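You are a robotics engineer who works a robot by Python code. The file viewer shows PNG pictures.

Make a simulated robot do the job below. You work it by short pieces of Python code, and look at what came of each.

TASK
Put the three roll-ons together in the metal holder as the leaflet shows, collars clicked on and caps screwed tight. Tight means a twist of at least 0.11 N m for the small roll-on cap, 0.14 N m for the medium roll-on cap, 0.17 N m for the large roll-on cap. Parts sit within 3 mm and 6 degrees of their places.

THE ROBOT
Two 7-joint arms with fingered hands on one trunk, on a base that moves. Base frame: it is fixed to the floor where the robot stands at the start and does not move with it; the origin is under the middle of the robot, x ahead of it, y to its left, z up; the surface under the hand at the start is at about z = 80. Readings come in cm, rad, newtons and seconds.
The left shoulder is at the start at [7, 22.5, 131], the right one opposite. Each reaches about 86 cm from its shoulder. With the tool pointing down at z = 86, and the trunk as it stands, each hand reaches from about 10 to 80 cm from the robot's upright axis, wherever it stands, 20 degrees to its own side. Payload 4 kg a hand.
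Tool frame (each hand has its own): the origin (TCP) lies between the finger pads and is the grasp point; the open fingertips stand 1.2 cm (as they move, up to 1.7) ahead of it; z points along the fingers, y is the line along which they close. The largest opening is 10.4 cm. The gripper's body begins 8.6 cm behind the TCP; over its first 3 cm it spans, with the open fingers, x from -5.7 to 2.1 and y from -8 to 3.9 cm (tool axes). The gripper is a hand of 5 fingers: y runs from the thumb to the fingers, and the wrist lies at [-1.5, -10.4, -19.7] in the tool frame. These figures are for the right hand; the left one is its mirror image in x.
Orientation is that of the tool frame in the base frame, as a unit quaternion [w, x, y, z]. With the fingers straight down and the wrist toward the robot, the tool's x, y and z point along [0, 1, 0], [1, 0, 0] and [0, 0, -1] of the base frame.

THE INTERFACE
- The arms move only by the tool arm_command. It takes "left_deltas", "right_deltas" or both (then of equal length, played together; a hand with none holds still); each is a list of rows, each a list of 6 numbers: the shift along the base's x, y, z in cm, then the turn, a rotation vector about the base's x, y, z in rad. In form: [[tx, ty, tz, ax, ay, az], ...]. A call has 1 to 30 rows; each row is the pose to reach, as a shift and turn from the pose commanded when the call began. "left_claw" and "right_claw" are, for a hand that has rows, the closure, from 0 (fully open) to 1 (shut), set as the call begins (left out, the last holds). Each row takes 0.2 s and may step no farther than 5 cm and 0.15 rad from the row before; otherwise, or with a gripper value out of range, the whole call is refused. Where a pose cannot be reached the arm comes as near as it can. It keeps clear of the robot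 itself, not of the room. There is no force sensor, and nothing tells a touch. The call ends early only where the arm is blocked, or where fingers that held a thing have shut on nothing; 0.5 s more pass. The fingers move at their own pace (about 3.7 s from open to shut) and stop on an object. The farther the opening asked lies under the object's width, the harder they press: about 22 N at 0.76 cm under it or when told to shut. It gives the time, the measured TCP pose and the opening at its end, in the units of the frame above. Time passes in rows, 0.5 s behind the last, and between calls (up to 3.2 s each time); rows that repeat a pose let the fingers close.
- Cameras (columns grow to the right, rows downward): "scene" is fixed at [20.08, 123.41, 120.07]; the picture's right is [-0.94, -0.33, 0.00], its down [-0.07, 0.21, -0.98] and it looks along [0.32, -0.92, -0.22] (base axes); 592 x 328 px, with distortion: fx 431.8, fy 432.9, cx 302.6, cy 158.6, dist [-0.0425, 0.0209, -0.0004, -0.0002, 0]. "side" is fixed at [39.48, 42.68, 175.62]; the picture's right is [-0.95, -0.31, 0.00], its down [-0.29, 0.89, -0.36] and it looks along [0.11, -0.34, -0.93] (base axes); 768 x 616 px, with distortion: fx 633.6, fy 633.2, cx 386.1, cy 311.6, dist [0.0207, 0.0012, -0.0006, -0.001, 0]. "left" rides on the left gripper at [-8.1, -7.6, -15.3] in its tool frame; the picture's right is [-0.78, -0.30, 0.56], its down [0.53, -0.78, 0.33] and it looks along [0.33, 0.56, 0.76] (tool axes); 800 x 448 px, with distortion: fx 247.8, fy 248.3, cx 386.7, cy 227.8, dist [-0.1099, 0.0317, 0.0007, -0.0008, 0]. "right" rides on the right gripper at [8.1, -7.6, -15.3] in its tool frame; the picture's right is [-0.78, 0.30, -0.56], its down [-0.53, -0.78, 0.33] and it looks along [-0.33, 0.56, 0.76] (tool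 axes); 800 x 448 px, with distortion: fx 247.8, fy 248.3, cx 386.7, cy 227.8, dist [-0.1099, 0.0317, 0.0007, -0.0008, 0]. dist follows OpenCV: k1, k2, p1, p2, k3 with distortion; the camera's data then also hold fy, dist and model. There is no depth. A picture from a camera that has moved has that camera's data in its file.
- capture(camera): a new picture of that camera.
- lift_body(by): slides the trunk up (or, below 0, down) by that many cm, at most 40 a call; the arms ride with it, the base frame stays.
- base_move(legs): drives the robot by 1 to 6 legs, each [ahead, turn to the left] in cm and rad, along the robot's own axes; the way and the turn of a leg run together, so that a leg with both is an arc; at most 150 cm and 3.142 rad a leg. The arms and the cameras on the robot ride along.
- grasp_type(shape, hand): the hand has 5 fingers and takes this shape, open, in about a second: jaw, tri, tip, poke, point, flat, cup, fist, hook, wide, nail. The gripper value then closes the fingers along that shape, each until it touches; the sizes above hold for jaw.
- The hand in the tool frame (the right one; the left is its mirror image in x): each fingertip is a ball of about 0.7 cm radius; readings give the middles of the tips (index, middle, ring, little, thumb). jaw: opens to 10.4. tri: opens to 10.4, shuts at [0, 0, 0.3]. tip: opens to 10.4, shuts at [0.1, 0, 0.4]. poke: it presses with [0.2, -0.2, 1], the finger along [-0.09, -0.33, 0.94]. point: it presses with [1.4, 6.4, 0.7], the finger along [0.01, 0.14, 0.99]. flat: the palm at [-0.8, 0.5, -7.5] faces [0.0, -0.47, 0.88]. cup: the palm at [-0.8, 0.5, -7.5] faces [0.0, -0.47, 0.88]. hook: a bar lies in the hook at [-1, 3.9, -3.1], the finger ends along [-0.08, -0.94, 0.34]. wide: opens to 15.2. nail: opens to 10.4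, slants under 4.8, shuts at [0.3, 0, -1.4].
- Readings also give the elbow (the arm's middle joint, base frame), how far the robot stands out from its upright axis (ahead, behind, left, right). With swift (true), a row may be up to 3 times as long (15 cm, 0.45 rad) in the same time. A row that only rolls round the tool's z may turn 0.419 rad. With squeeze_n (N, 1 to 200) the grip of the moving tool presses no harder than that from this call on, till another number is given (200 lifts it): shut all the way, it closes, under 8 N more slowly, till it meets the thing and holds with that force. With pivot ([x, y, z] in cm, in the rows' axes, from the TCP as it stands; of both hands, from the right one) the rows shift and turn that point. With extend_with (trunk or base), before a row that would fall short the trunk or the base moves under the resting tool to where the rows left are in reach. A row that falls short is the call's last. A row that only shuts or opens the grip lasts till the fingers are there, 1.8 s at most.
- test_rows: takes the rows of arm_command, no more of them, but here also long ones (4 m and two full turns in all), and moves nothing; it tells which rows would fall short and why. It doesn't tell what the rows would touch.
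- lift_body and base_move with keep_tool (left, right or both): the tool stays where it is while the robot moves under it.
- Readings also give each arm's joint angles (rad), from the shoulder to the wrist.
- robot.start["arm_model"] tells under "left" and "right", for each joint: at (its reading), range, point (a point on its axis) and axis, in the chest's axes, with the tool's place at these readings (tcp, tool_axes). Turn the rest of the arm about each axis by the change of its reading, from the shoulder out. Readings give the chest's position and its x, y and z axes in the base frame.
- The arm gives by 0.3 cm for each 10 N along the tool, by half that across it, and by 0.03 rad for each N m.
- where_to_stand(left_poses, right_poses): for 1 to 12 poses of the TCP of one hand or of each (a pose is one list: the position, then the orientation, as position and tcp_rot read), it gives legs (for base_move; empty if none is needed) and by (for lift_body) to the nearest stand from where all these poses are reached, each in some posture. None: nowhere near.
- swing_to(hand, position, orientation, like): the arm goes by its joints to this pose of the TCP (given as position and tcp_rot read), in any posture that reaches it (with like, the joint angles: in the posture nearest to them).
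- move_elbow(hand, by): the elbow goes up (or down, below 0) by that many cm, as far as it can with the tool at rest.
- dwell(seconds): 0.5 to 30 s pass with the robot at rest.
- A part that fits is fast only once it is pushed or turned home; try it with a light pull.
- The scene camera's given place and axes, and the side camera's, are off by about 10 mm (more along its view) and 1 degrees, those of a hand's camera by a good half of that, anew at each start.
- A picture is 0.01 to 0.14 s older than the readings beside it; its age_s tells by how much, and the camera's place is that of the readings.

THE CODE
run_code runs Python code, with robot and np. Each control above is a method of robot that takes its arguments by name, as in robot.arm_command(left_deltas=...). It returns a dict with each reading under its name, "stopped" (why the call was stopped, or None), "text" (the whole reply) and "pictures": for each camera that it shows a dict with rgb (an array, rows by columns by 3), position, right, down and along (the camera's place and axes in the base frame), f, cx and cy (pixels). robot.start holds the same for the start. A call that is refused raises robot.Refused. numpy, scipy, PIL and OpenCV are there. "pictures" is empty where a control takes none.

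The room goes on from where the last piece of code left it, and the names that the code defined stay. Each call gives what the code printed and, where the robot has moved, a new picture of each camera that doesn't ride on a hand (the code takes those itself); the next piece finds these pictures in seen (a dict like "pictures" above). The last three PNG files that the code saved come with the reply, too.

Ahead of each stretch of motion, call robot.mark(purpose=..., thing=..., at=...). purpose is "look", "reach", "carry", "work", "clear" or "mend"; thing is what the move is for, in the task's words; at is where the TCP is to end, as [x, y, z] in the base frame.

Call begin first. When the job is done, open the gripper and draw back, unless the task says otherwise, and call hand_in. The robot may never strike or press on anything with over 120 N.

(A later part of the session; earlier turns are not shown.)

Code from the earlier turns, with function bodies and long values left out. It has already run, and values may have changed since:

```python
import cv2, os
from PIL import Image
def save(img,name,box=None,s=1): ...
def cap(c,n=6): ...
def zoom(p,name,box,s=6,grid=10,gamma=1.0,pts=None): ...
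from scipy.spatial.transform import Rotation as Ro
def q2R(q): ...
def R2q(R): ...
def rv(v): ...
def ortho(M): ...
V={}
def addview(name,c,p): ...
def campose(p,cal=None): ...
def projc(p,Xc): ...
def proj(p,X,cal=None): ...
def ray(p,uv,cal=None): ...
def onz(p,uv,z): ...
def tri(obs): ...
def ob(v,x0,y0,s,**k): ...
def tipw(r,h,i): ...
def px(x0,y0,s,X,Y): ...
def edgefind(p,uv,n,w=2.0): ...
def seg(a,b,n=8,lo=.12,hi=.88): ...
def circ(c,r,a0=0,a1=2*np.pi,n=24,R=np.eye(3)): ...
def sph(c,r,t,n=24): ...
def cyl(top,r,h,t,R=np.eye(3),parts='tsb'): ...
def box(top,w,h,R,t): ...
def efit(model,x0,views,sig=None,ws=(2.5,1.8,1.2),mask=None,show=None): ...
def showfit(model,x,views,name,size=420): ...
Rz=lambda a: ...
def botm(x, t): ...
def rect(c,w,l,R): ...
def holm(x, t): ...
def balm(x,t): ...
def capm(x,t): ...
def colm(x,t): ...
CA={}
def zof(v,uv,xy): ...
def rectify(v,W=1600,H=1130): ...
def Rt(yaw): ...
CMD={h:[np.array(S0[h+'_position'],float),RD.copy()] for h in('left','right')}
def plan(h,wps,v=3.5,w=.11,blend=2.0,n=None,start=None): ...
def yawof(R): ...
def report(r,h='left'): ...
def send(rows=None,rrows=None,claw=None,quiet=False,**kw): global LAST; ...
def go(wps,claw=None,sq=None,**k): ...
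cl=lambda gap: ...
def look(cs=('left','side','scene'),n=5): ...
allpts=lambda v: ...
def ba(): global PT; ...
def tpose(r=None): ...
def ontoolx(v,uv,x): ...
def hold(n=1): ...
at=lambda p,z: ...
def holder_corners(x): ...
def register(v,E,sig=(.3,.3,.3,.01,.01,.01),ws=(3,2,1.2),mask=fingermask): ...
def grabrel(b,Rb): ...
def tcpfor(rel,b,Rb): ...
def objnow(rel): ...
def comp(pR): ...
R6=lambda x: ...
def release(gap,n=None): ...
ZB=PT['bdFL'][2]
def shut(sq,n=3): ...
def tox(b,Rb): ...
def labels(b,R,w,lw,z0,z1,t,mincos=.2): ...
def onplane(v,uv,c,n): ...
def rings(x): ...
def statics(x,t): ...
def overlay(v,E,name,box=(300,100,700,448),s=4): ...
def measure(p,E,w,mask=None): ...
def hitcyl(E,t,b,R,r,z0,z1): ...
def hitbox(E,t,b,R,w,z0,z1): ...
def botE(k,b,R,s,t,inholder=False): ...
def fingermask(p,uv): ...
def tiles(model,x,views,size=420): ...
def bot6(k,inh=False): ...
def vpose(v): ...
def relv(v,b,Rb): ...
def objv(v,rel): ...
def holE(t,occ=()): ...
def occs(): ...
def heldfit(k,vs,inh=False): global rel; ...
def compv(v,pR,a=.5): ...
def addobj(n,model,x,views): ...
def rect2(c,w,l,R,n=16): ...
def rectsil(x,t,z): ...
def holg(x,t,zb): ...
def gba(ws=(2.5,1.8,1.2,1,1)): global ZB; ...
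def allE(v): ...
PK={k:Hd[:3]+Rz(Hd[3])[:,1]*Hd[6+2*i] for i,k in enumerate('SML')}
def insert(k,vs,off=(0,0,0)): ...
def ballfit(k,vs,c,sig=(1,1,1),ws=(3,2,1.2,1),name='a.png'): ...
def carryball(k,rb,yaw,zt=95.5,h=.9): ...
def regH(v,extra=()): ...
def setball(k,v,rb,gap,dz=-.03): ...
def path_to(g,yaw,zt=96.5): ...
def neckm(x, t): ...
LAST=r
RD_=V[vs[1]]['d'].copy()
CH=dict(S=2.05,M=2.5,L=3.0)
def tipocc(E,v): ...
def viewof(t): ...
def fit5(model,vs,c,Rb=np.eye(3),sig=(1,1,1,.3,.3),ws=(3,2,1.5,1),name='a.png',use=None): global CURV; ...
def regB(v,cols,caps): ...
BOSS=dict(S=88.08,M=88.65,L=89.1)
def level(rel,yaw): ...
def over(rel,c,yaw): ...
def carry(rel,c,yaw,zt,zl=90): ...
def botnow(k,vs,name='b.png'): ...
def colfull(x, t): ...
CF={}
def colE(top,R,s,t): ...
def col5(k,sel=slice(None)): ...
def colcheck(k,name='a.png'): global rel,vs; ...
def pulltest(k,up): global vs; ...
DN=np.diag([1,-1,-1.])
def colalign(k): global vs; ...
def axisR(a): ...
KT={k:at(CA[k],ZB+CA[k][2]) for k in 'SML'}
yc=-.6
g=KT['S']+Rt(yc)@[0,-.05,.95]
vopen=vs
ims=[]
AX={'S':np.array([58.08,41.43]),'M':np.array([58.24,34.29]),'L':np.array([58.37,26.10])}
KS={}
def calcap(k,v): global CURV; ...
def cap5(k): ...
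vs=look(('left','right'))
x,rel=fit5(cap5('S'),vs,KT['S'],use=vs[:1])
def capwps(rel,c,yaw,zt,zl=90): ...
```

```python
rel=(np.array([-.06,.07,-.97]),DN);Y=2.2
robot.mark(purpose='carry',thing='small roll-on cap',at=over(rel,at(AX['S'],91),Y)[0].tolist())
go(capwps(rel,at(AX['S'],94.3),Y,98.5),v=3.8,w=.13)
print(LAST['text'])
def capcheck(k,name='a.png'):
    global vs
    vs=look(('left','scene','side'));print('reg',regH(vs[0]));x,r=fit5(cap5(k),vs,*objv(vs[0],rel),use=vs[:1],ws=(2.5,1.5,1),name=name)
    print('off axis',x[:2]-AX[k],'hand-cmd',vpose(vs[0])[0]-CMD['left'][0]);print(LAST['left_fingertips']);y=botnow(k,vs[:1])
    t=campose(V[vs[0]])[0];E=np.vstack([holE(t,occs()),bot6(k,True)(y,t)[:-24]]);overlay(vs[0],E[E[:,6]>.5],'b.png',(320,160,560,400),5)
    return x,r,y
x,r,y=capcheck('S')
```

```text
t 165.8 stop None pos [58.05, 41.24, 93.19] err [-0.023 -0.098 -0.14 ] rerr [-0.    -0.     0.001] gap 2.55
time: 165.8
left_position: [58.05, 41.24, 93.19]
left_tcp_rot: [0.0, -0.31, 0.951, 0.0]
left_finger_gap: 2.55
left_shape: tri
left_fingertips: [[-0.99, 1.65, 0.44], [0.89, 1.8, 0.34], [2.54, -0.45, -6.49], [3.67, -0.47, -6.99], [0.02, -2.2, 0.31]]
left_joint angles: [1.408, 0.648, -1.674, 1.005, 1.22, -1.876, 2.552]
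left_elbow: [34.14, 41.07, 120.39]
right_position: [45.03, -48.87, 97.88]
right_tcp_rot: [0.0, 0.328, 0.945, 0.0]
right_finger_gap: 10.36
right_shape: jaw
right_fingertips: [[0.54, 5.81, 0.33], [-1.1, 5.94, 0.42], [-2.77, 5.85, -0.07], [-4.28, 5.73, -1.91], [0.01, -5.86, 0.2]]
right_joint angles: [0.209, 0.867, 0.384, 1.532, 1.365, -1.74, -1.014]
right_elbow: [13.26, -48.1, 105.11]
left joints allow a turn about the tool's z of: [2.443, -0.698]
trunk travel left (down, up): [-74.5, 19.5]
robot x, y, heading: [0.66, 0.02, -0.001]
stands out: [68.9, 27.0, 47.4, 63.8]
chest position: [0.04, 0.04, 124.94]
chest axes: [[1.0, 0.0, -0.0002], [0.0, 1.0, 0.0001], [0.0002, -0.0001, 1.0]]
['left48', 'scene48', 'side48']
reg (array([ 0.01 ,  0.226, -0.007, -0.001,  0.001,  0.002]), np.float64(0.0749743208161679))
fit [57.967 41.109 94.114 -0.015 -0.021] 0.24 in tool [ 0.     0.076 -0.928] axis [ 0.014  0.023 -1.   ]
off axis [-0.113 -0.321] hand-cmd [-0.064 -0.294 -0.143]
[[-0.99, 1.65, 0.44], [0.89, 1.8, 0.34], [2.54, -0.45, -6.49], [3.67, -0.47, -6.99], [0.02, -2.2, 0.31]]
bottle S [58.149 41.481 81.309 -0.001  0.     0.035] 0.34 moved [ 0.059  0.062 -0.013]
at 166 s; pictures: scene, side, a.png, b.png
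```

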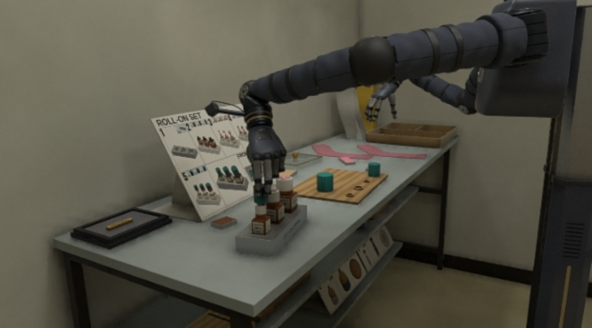

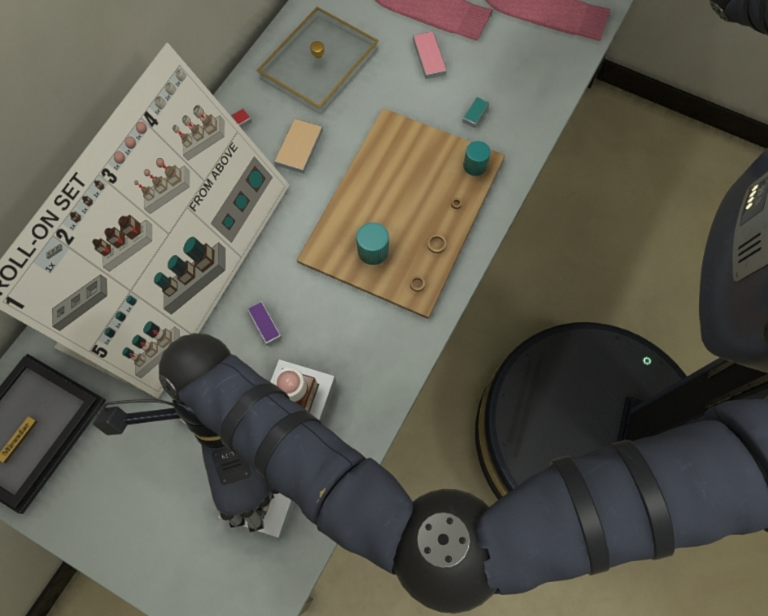

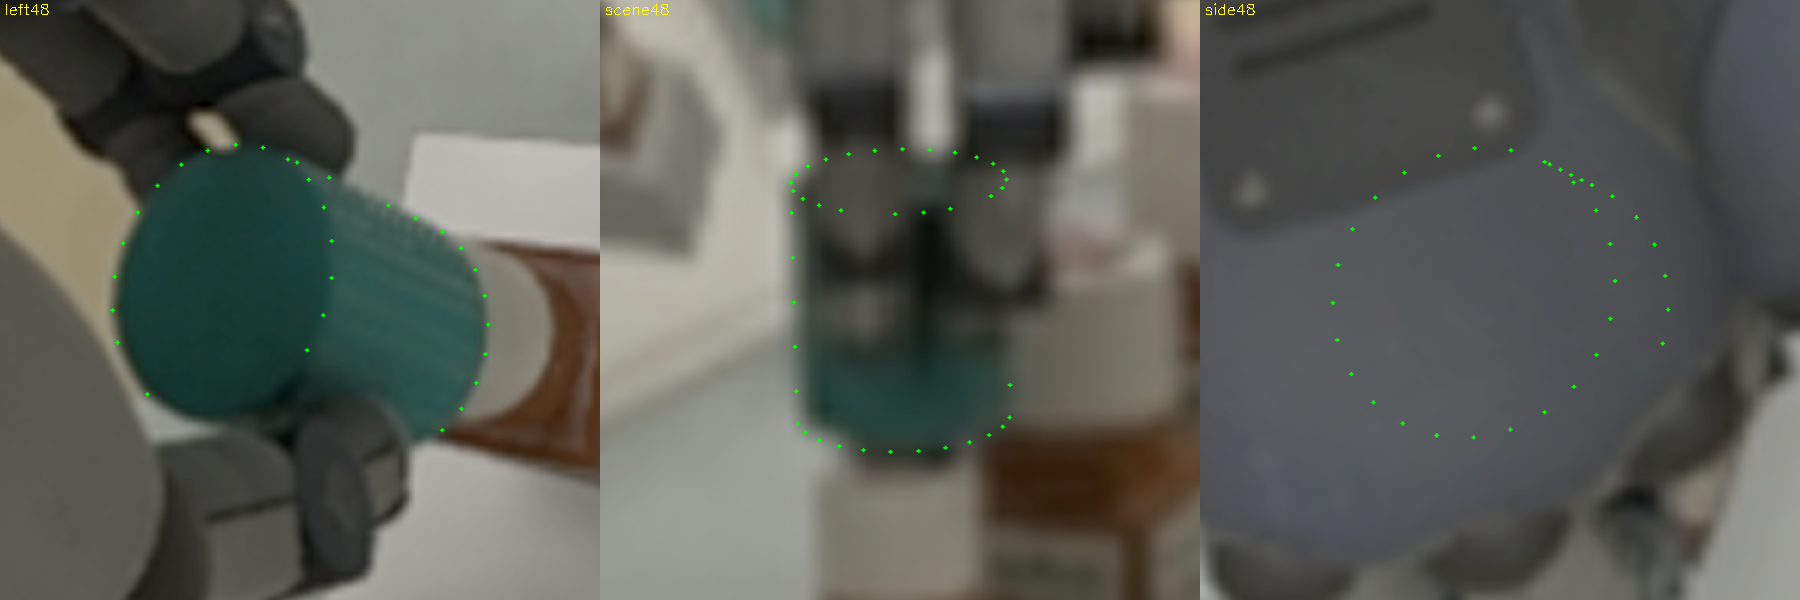

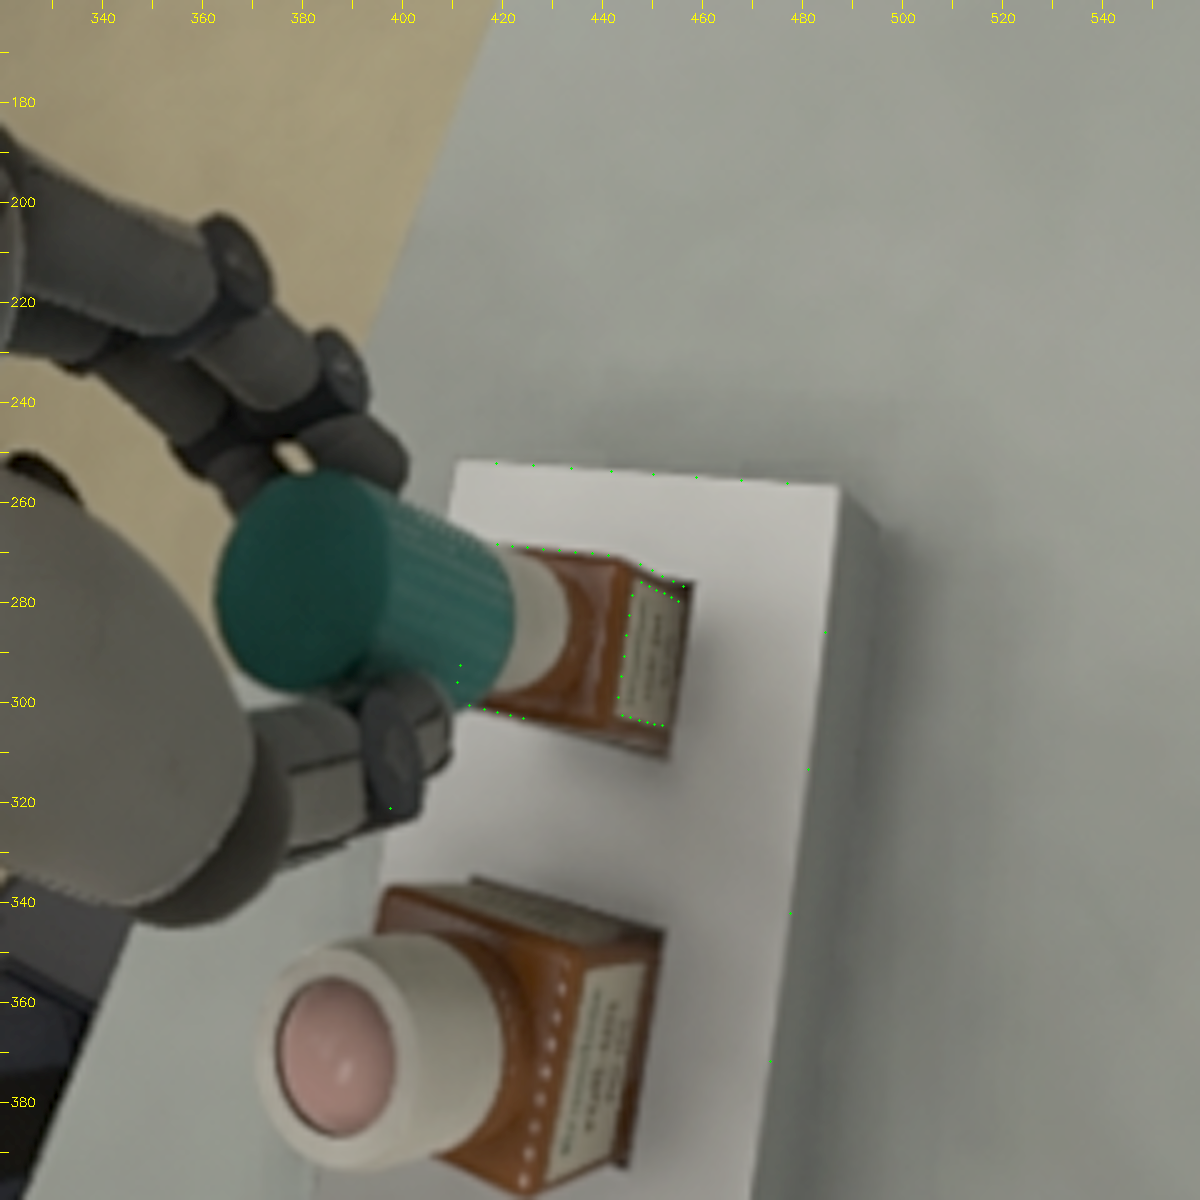

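```python
rel=(np.array([-.01,.07,-.94]),axisR([.01,.018,-1]));c=np.array([58.11,41.46])
w1=compv(vs[0],over(rel,at(c,93.85),Y),.9);w2=compv(vs[0],over(rel,at(c,90.85),Y),.9)
go([(*w1,.25),(*w2,.55)],blend=1)
x,r,y=capcheck('S')
```

```text
t 167.8 stop None pos [58.1, 41.7, 90.06] err [-0.083  0.029  0.022] rerr [-0.003 -0.002  0.001] gap 2.55
['left49', 'scene49', 'side49']
reg (array([-0.04 ,  0.127,  0.002, -0.001, -0.   ,  0.001]), np.float64(0.09462399232924619))
fit [58.247 41.445 91.101 -0.006 -0.02 ] 0.2 in tool [-0.111  0.02  -1.109] axis [ 0.022  0.031 -0.999]
off axis [0.167 0.015] hand-cmd [-0.032 -0.301 -0.045]
[[-0.99, 1.65, 0.44], [0.89, 1.8, 0.34], [2.54, -0.45, -6.49], [3.67, -0.47, -6.99], [0.02, -2.2, 0.31]]
bottle S [58.216 41.468 81.309 -0.001  0.     0.012] 0.25 moved [ 0.126  0.049 -0.036]
at 168 s; pictures: scene, side, a.png, b.png
```

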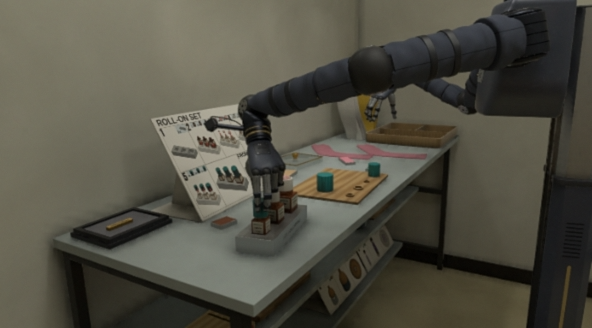

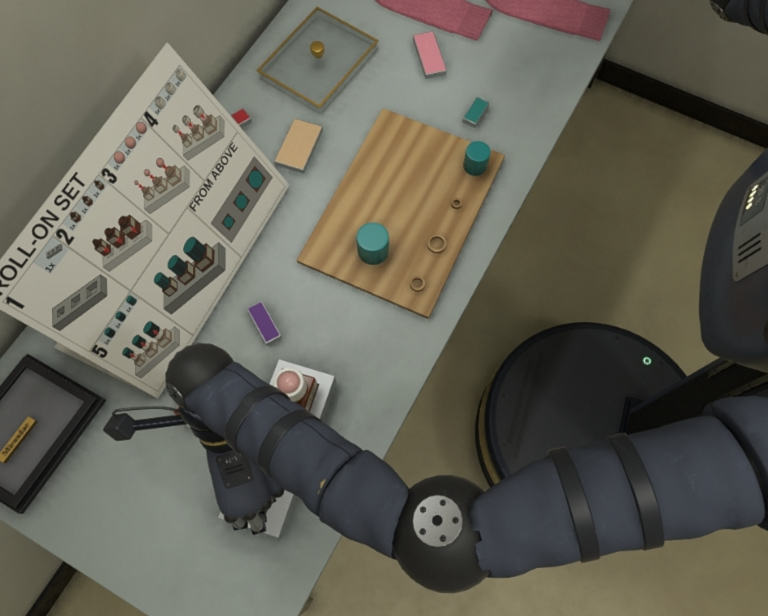

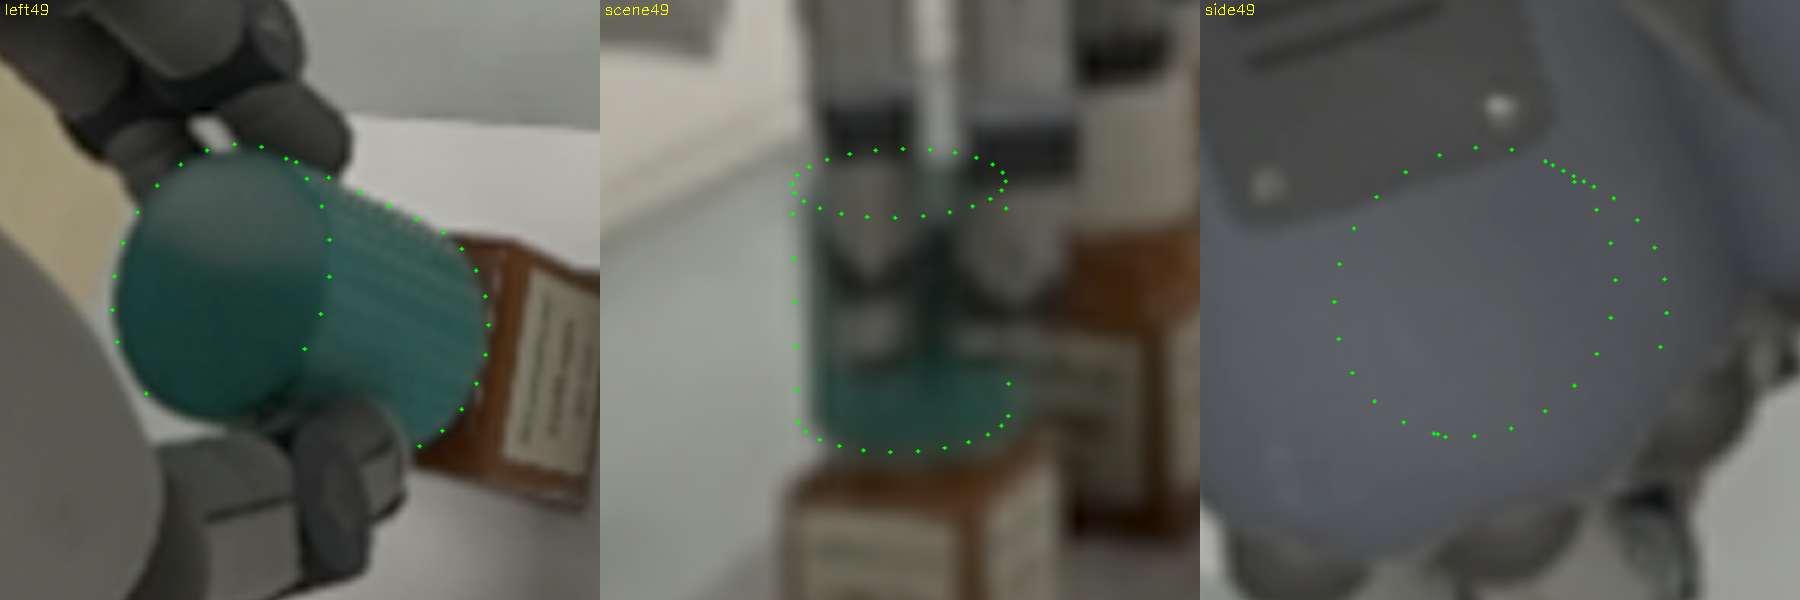

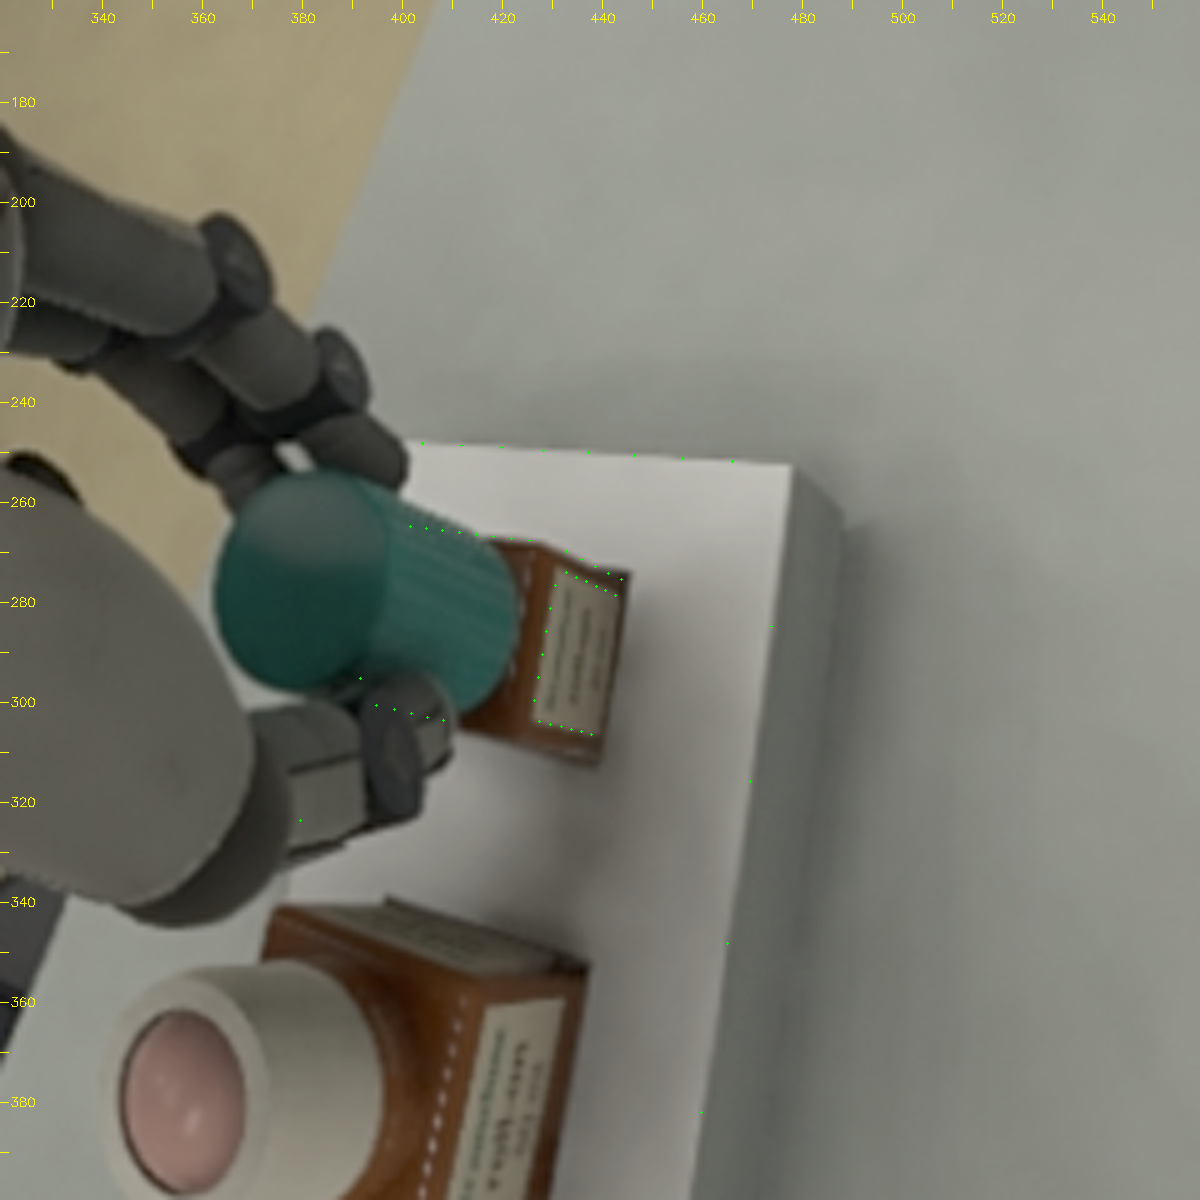

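```python
def bias(yaw): return (np.array([0,-.15,0])+Rz(yaw)@[-.091,.13,0]) if yaw>=0 else .5*(np.array([0,-.15,0])+Rz(yaw)@[-.091,.13,0])+.5*np.array([-.09,-.02,0])
def ease(n,m=2):
    w=np.minimum(np.minimum(np.arange(1,n+1),np.arange(n,0,-1))/(m+.5),1);return np.cumsum(w)/w.sum()
def turnrows(k,y0,y1,dz=0,step=.148,dz0=0):
    n=1
    while np.diff(np.r_[0,ease(n)]).max()*abs(y1-y0)>step: n+=1
    p0,R0=CMD['left'];rows=[];nom=lambda y:at(PK[k],0)-at(Rz(y-y0)@R0@rel[0],0)-bias(y);off=at(p0,0)-nom(y0)
    for i,s in enumerate(ease(n)):
        y=y0+s*(y1-y0);p=nom(y)+off*max(0,1-abs(y-y0)/1.)-at(p0,0);rows.append([p[0],p[1],dz*s+dz0*min(1,(i+1)/2),0,0,y-y0])
    return np.array(rows)
def turn(k,y1,dz=0,dz0=0,**kw):
    global Y
    rows=turnrows(k,Y,y1,dz,dz0=dz0);t=robot.test_rows(left_deltas=rows.tolist())['text']
    if 'every row' not in t: raise RuntimeError(t)
    send(rows,**kw);Y=y1
def unwrap(k,v,relc):
    p,R=vpose(v);a=np.radians(np.arange(-200,-70,.25));z=np.linspace(.7,KS[k][1]-.4,40);A,Z=np.meshgrid(a,z)
    Q=relc[0]+Z[...,None]*-relc[1][:,2]+(KS[k][0]-.02)*np.stack([np.cos(A),np.sin(A),0*A],-1);uv=proj(V[v],p+Q@R.T).astype(np.float32)
    im=cv2.remap(V[v]['rgb'].astype(np.float32),uv[...,0],uv[...,1],cv2.INTER_CUBIC).sum(-1);im=im/cv2.GaussianBlur(im,(0,0),sigmaX=24,sigmaY=1)-1
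    return im
HIST=[]
def ribs(k,name='c.png',last=6):
    ims=[np.clip(128+1500*unwrap(k,v,r_),0,255).astype(np.uint8) for v,r_ in HIST[-last:]]
    Image.fromarray(cv2.resize(np.vstack([np.vstack([i,0*i[:2]]) for i in ims]),None,fx=2.5,fy=3)).save(name)
HIST=[('left48',rel),('left49',r)]
robot.mark(purpose='work',thing='small roll-on cap',at=(CMD['left'][0]-[0,0,.4]).tolist())
turn('S',0.,dz=-.1,dz0=-.2)
x,r,y=capcheck('S');HIST.append((vs[0],r));ribs('S')
```

```text
t 171.5 stop None pos [58.17, 41.47, 89.94] err [ 0.02  -0.023  0.202] rerr [ 0.002 -0.004  0.007] gap 2.55
['left50', 'scene50', 'side50']
reg (array([ 0.005,  0.067,  0.032,  0.001, -0.   ,  0.001]), np.float64(0.06457017741192381))
fit [58.044 41.321 91.049 -0.007  0.013] 0.14 in tool [-0.138 -0.018 -1.179] axis [ 0.015  0.038 -0.999]
off axis [-0.036 -0.109] hand-cmd [-0.059 -0.023  0.133]
[[-0.99, 1.65, 0.44], [0.92, 1.79, 0.29], [2.54, -0.45, -6.49], [3.67, -0.47, -6.99], [0.02, -2.2, 0.31]]
bottle S [58.078 41.399 81.309 -0.001  0.     0.01 ] 0.27 moved [-0.012 -0.019 -0.038]
at 172 s; pictures: scene, side, a.png, b.png, c.png
```

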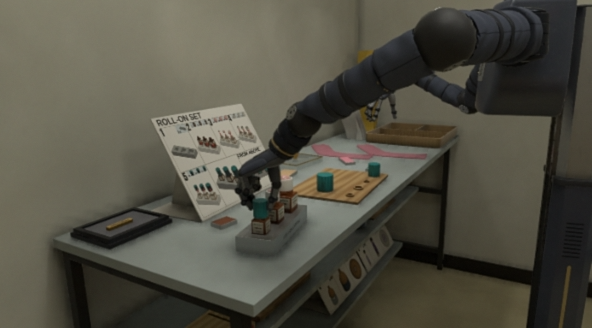

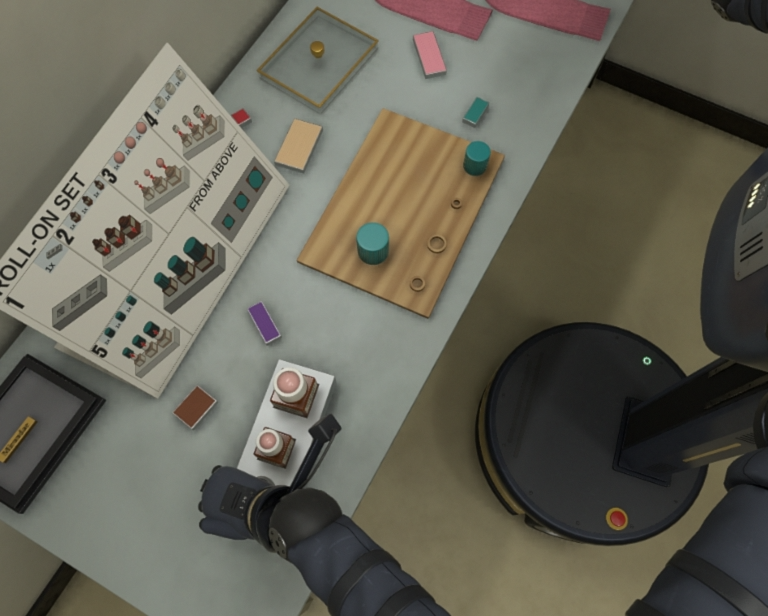

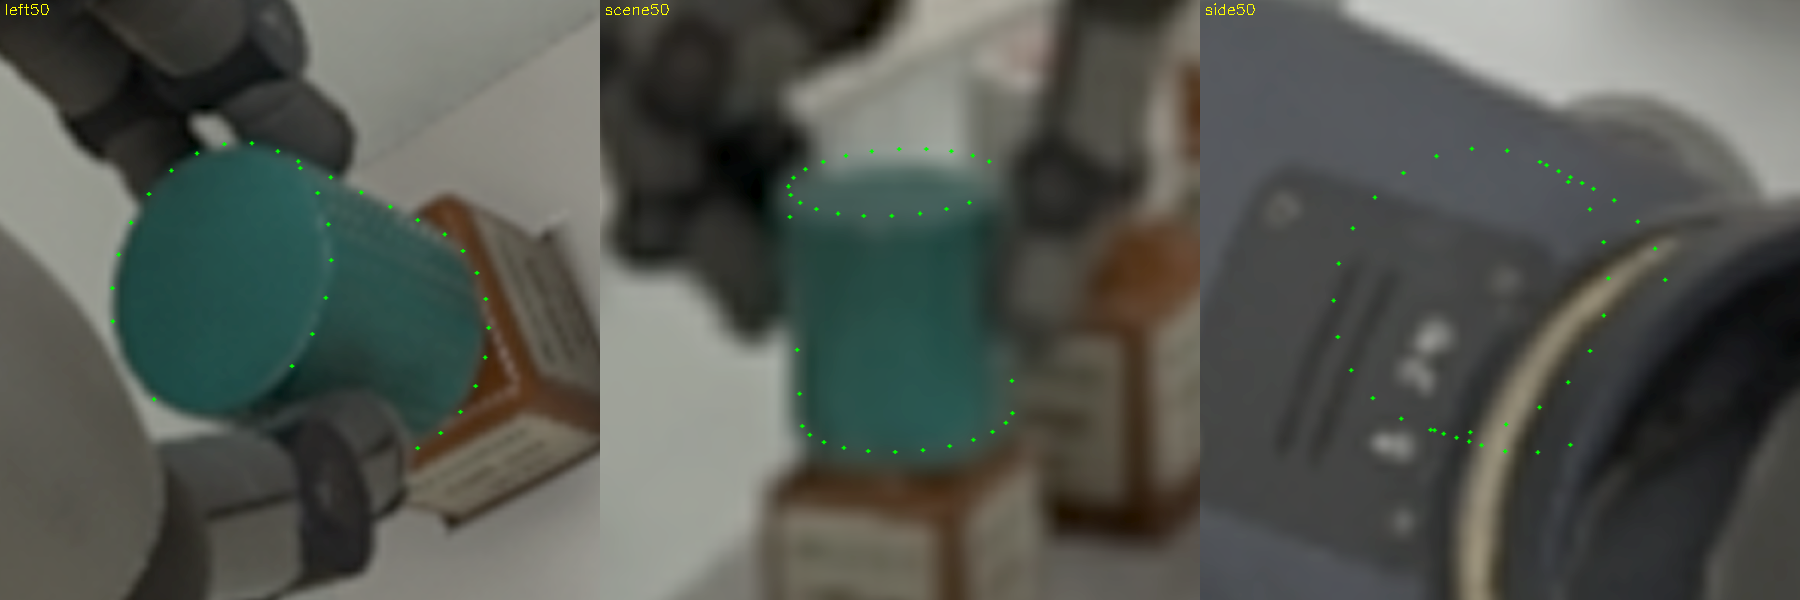

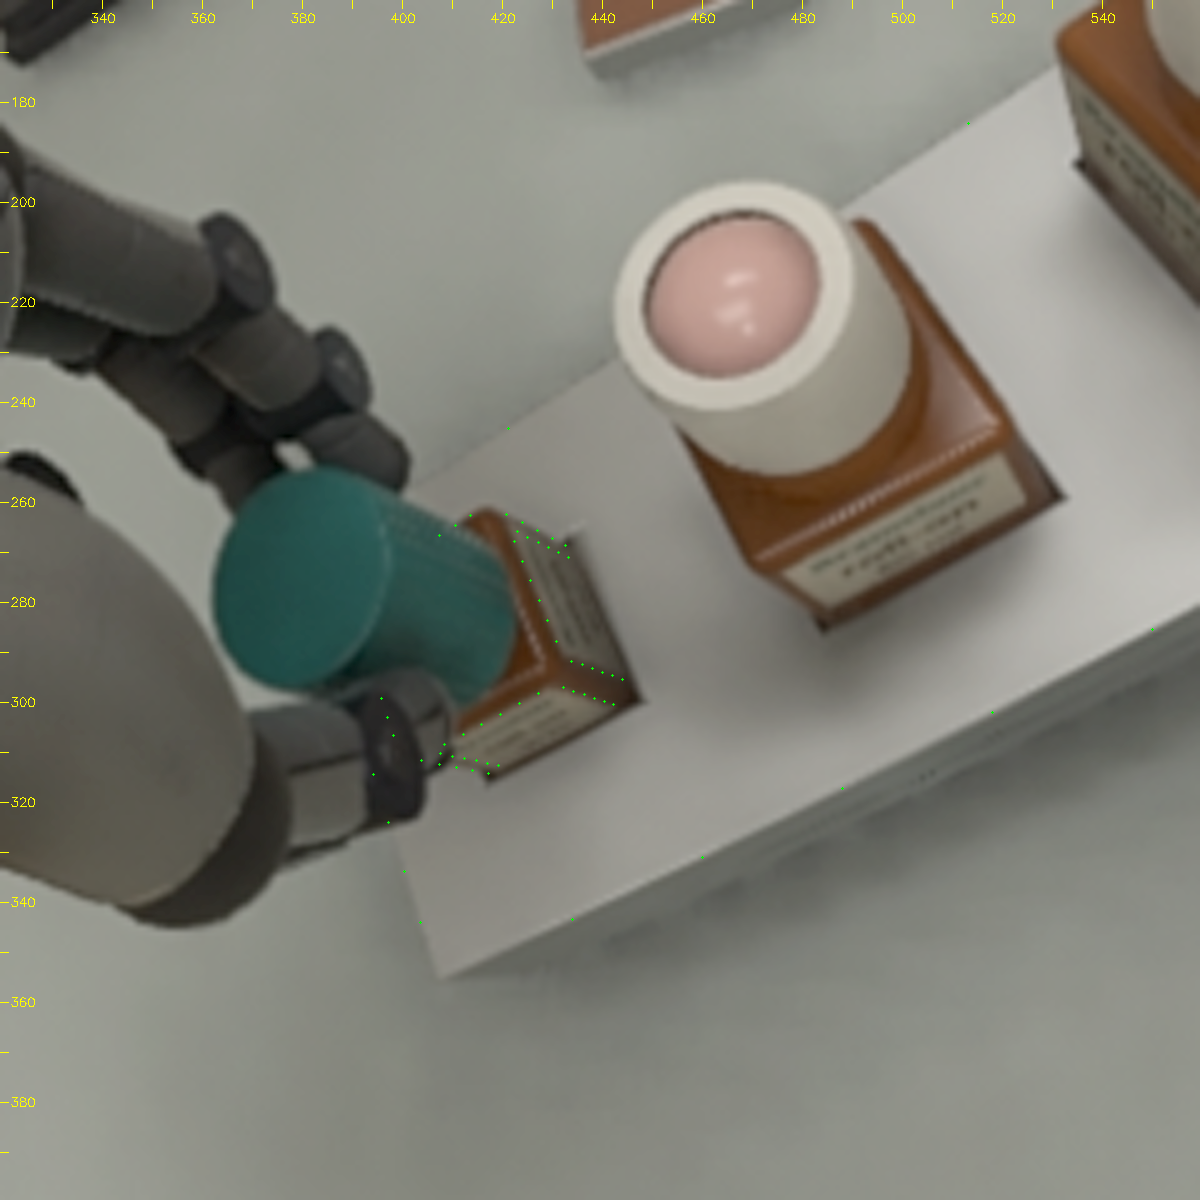

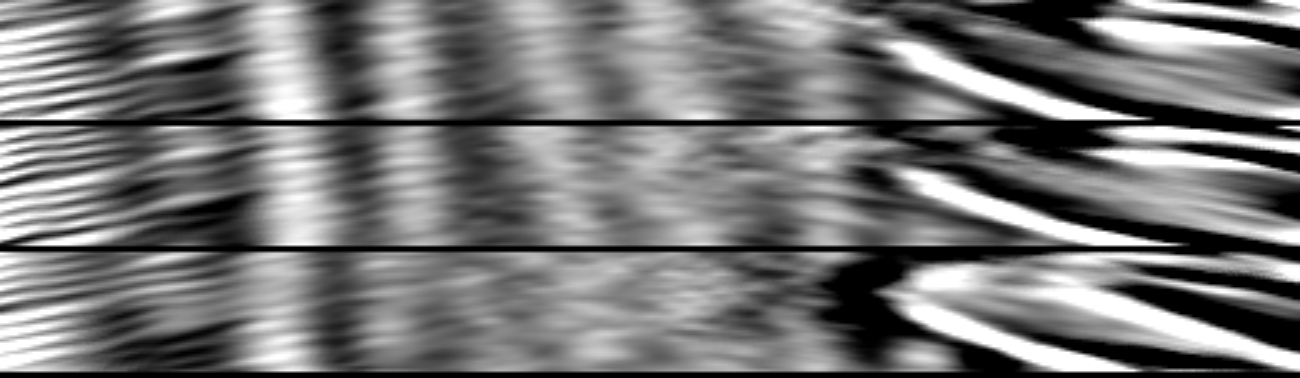

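```python
turn('S',-1.65,dz=-.08)
x,r,y=capcheck('S');HIST.append((vs[0],r));ribs('S');print(LAST['left_joint angles'],LAST['left_elbow'])
```

```text
t 174.7 stop None pos [58.03, 41.52, 89.88] err [-0.076 -0.033  0.222] rerr [-0.    -0.004 -0.001] gap 2.54
['left51', 'scene51', 'side51']
reg (array([-0.026,  0.048,  0.087, -0.001,  0.001,  0.001]), np.float64(0.07505424039993373))
fit [57.999 41.514 90.839  0.005 -0.002] 0.22 in tool [-0.134  0.019 -1.11 ] axis [ 0.011  0.026 -1.   ]
off axis [-0.081  0.084] hand-cmd [ 0.04  -0.056  0.073]
[[-0.99, 1.65, 0.44], [0.92, 1.79, 0.29], [2.54, -0.45, -6.49], [3.67, -0.47, -6.99], [0.02, -2.2, 0.31]]
bottle S [58.016 41.535 81.309 -0.001  0.    -0.003] 0.31 moved [-0.074  0.116 -0.051]
[1.293, 0.73, -1.607, 0.494, 2.297, -1.534, -2.007] [31.83, 42.81, 117.89]
at 175 s; pictures: scene, side, a.png, b.png, c.png
```

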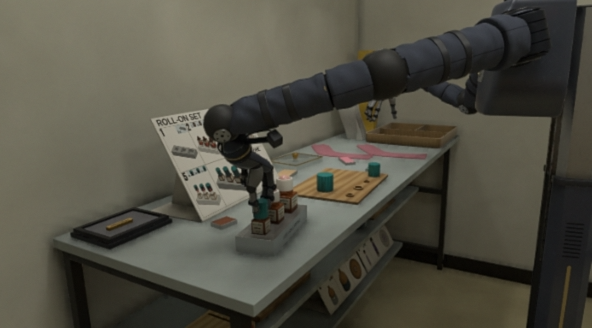

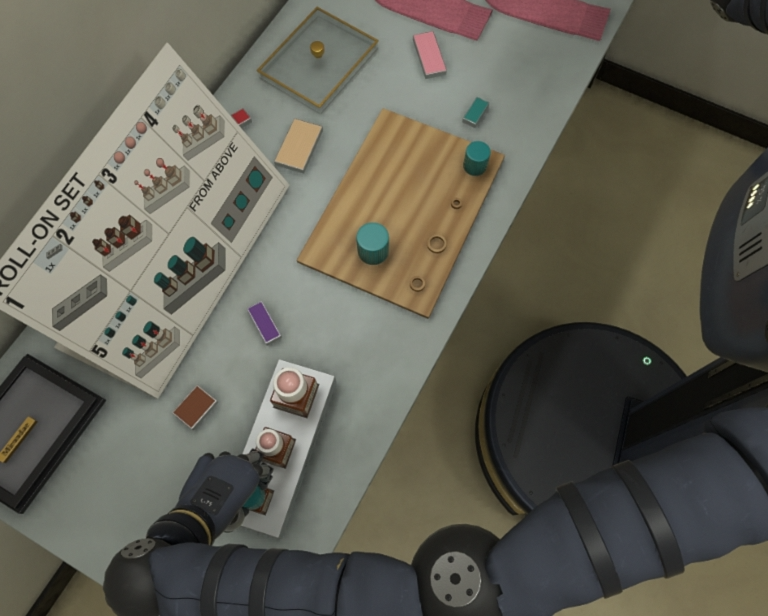

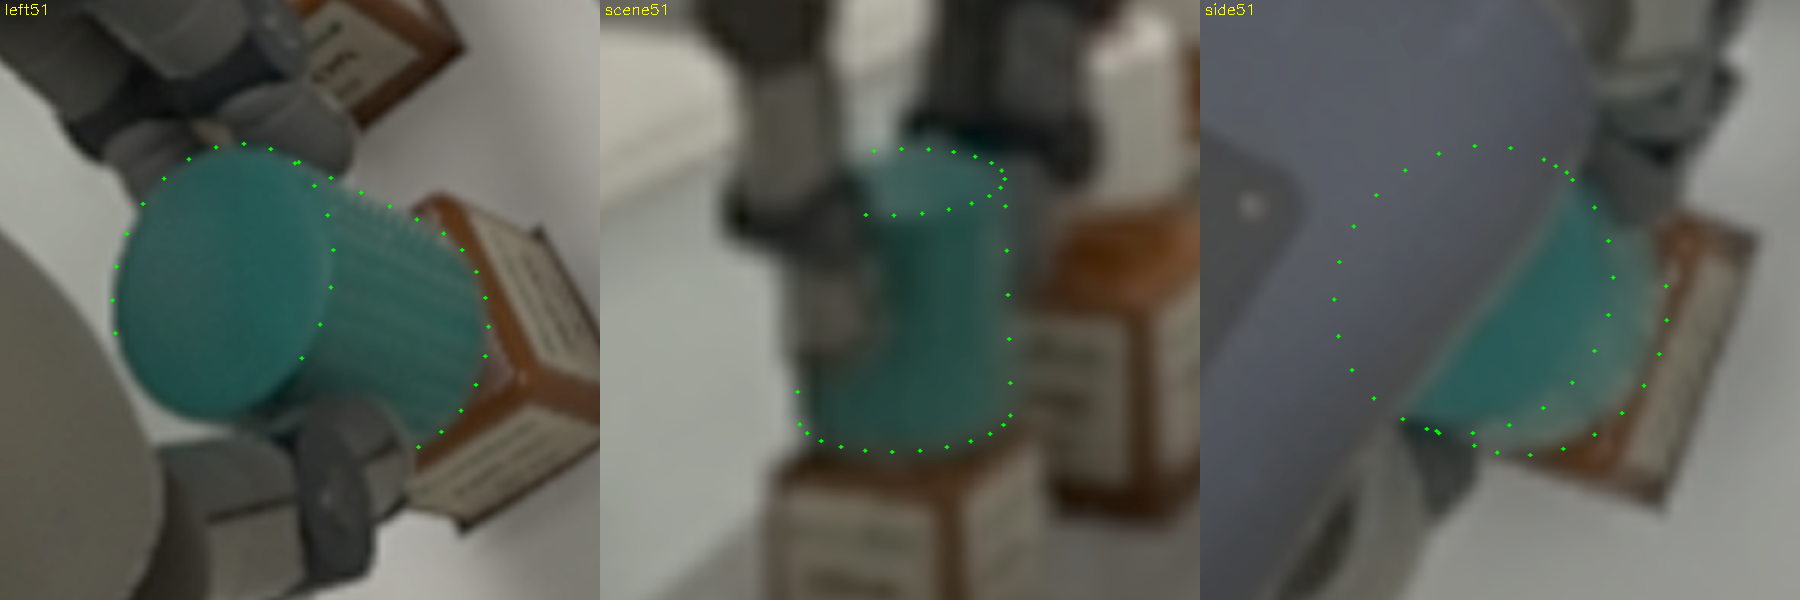

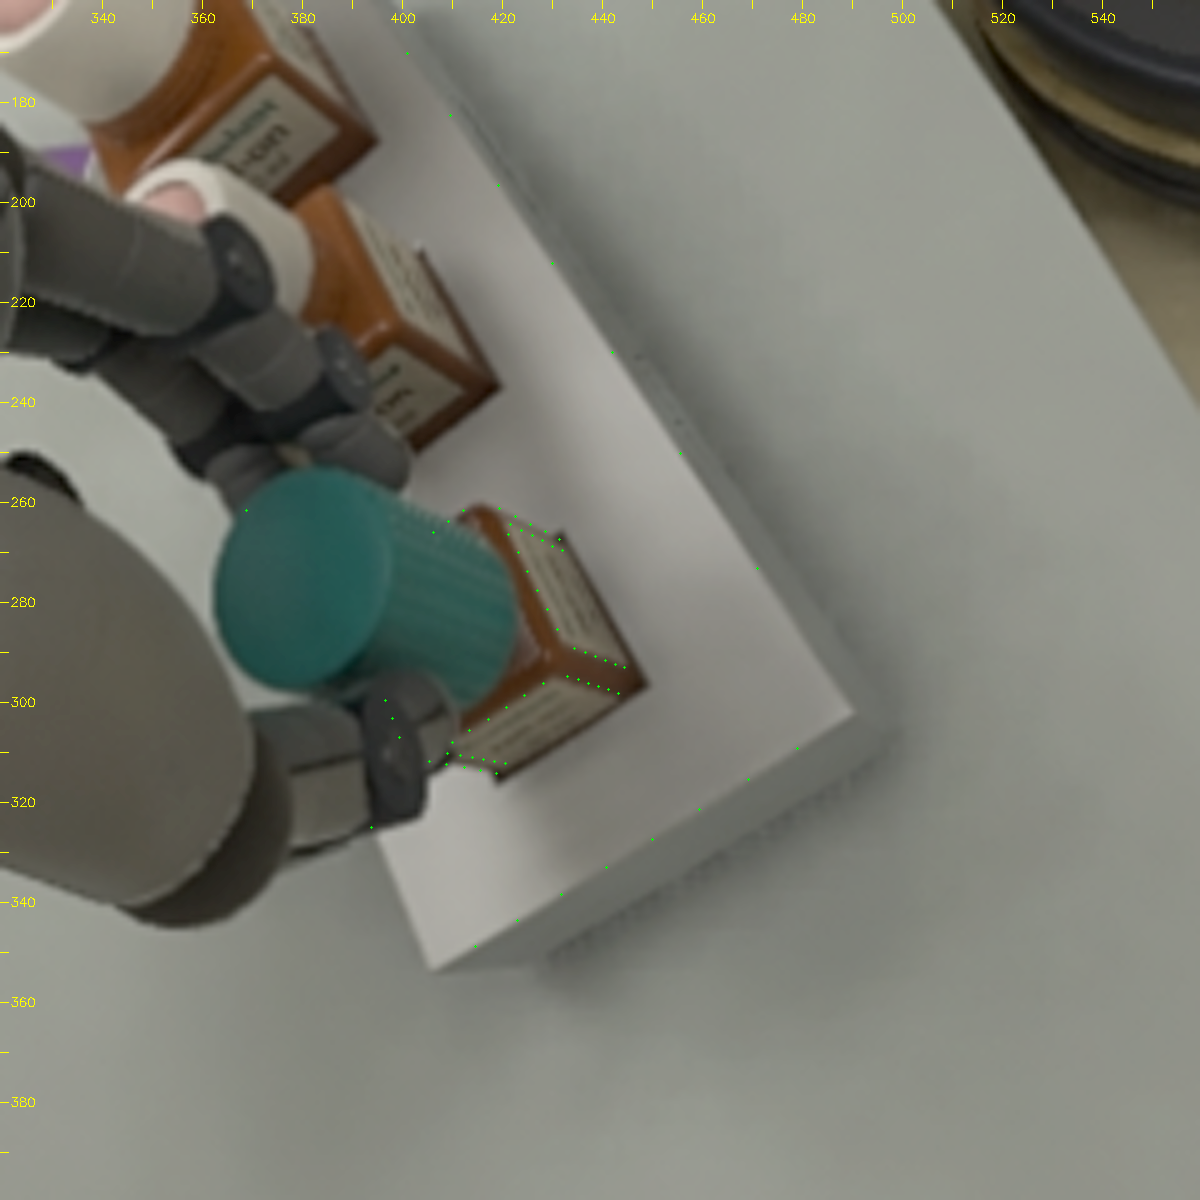

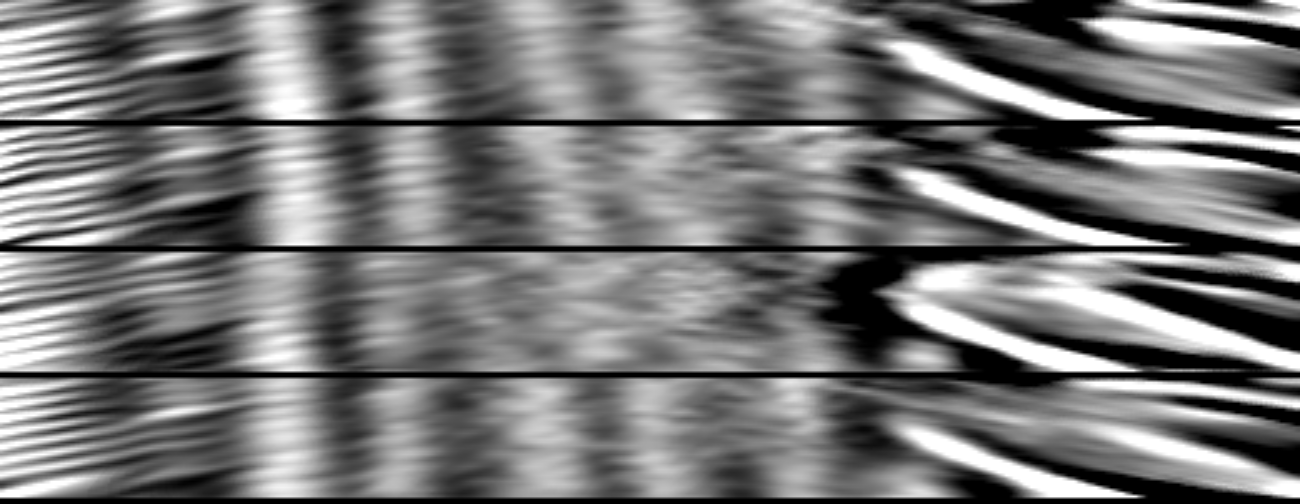

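```python
def rewind(k,y1,gap,z):
    global Y
    release(gap)
    p0,R0=CMD['left'];tilt=Ro.from_matrix(R0@Rt(Y).T).as_rotvec();p1=at(PK[k]-Rt(y1)@[-.01,.07,0]-bias(y1),z)
    def mk(step,pure):
        n=1
        while np.diff(np.r_[0,ease(n)]).max()*abs(y1-Y)>step: n+=1
        if pure: return np.array([[0,0,0,*Ro.from_rotvec(-R0[:,2]*s*(y1-Y)).as_rotvec()] for s in ease(n)])
        return np.array([[*(s*(p1-p0)),*Ro.from_matrix(rv(tilt*(1-s))@Rt(Y+s*(y1-Y))@R0.T).as_rotvec()] for s in ease(n)])
    for step,pure in[(.3,False),(.3,True)]:
        rows=mk(step,pure);t=robot.test_rows(left_deltas=rows.tolist())['text']
        if 'every row' not in t: raise RuntimeError(t)
        try: send(rows);Y=y1;return pure,p1
        except robot.Refused as ex: print('refused',ex)
    raise RuntimeError('refused')
pure,p1=rewind('S',1.9,4.1,89.72)
if pure: go([(p1,Rt(Y))],blend=1)
rel=(np.array([-.01,.07,-1.05]),DN)
x,r,y=capcheck('S');HIST=[(vs[0],r)]
```

```text
t 176.2 stop None pos [58.06, 41.61, 89.64] err [-0.046  0.057 -0.018] rerr [-0.    -0.002 -0.003] gap 4.2
Traceback (most recent call last):
  File "code63", line 17, in <module>
    pure,p1=rewind('S',1.9,4.1,89.72)
            ~~~~~~^^^^^^^^^^^^^^^^^^^
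  File "code63", line 13, in rewind
    if 'every row' not in t: raise RuntimeError(t)
                             ^^^^^^^^^^^^^^^^^^^^^
RuntimeError: left hand would fall short: row 12, 13, 14 (row 12: the arm is stretched; short by 0.1 cm and 2.932 rad; another posture of the arm reaches the last pose; with extend_with the robot looks for a place from which the rows are in reach)
left fingertips at the last pose, as now bent (base frame): [[58.2, 44.5, 89.3], [56.5, 43.9, 89.3], [56.0, 40.3, 95.5], [54.9, 39.7, 96.1], [59.1, 38.9, 89.4]]
at 176 s; pictures: scene, side
```

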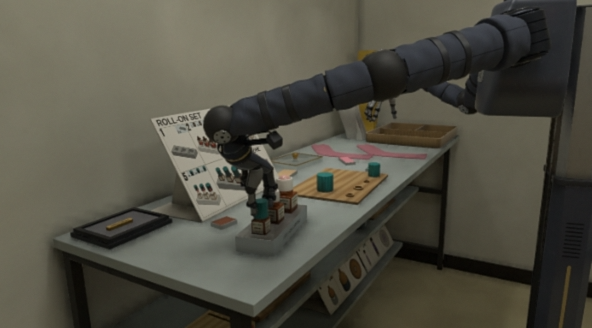

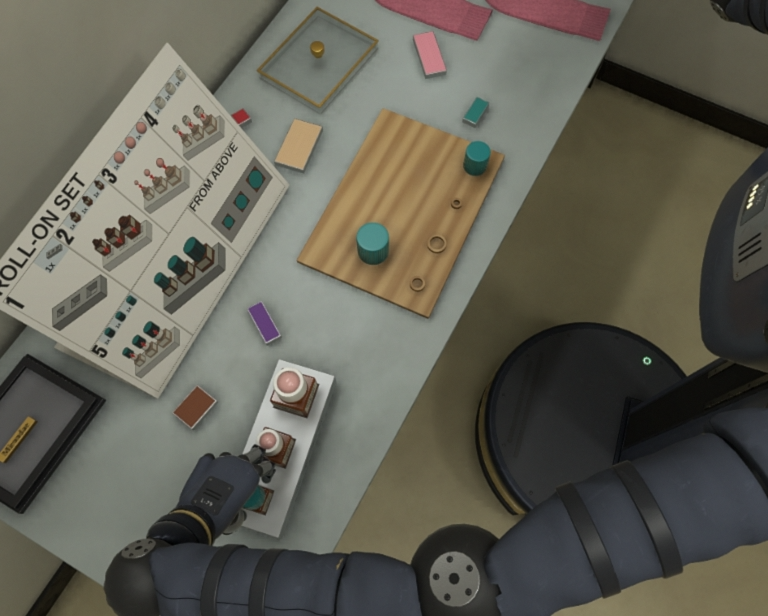

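```python
def unw(v,sg):
    m=np.linalg.norm(v);return v*(1-2*np.pi/m) if v[2]*sg<0 and m>1 else v
def rewind(k,y1,gap,z):
    global Y
    if gap: release(gap)
    p0,R0=CMD['left'];tilt=Ro.from_matrix(R0@Rt(Y).T).as_rotvec();p1=at(PK[k]-Rt(y1)@[-.01,.07,0]-bias(y1),z)
    def mk(step,pure):
        n=1
        while np.diff(np.r_[0,ease(n)]).max()*abs(y1-Y)>step: n+=1
        if pure: return np.array([[0,0,0,*(-R0[:,2]*s*(y1-Y))] for s in ease(n)])
        return np.array([[*(s*(p1-p0)),*unw(Ro.from_matrix(rv(tilt*(1-s))@Rt(Y+s*(y1-Y))@R0.T).as_rotvec(),y1-Y)] for s in ease(n)])
    for step,pure in[(.3,False),(.3,True)]:
        rows=mk(step,pure);t=robot.test_rows(left_deltas=rows.tolist())['text']
        if 'every row' not in t: raise RuntimeError(t)
        try: send(rows);Y=y1;return pure,p1
        except robot.Refused as ex: print('refused',ex)
    raise RuntimeError('refused')
pure,p1=rewind('S',1.9,None,89.72)
if pure: go([(p1,Rt(Y))],blend=1)
rel=(np.array([-.01,.07,-1.05]),DN)
x,r,y=capcheck('S');HIST=[(vs[0],r)]
```

```text
t 179.7 stop None pos [58.19, 41.62, 89.69] err [-0.028 -0.047 -0.03 ] rerr [ 0.001 -0.004  0.   ] gap 4.23
['left52', 'scene52', 'side52']
reg (array([ 0.057,  0.178, -0.008, -0.001,  0.001,  0.001]), np.float64(0.06573616413507526))
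fit [58.17  41.497 90.826 -0.001 -0.021] 0.23 in tool [-0.075  0.096 -1.311] axis [ 0.019  0.007 -1.   ]
off axis [0.09  0.067] hand-cmd [-0.087 -0.286 -0.205]
[[-0.9, 2.63, 0.54], [0.88, 2.73, 0.4], [2.44, -0.67, -5.64], [3.72, -0.84, -6.12], [0.0, -3.01, 0.32]]
bottle S [58.195 41.486 81.309 -0.001  0.     0.005] 0.23 moved [ 0.105  0.067 -0.043]
at 180 s; pictures: scene, side, a.png, b.png
```

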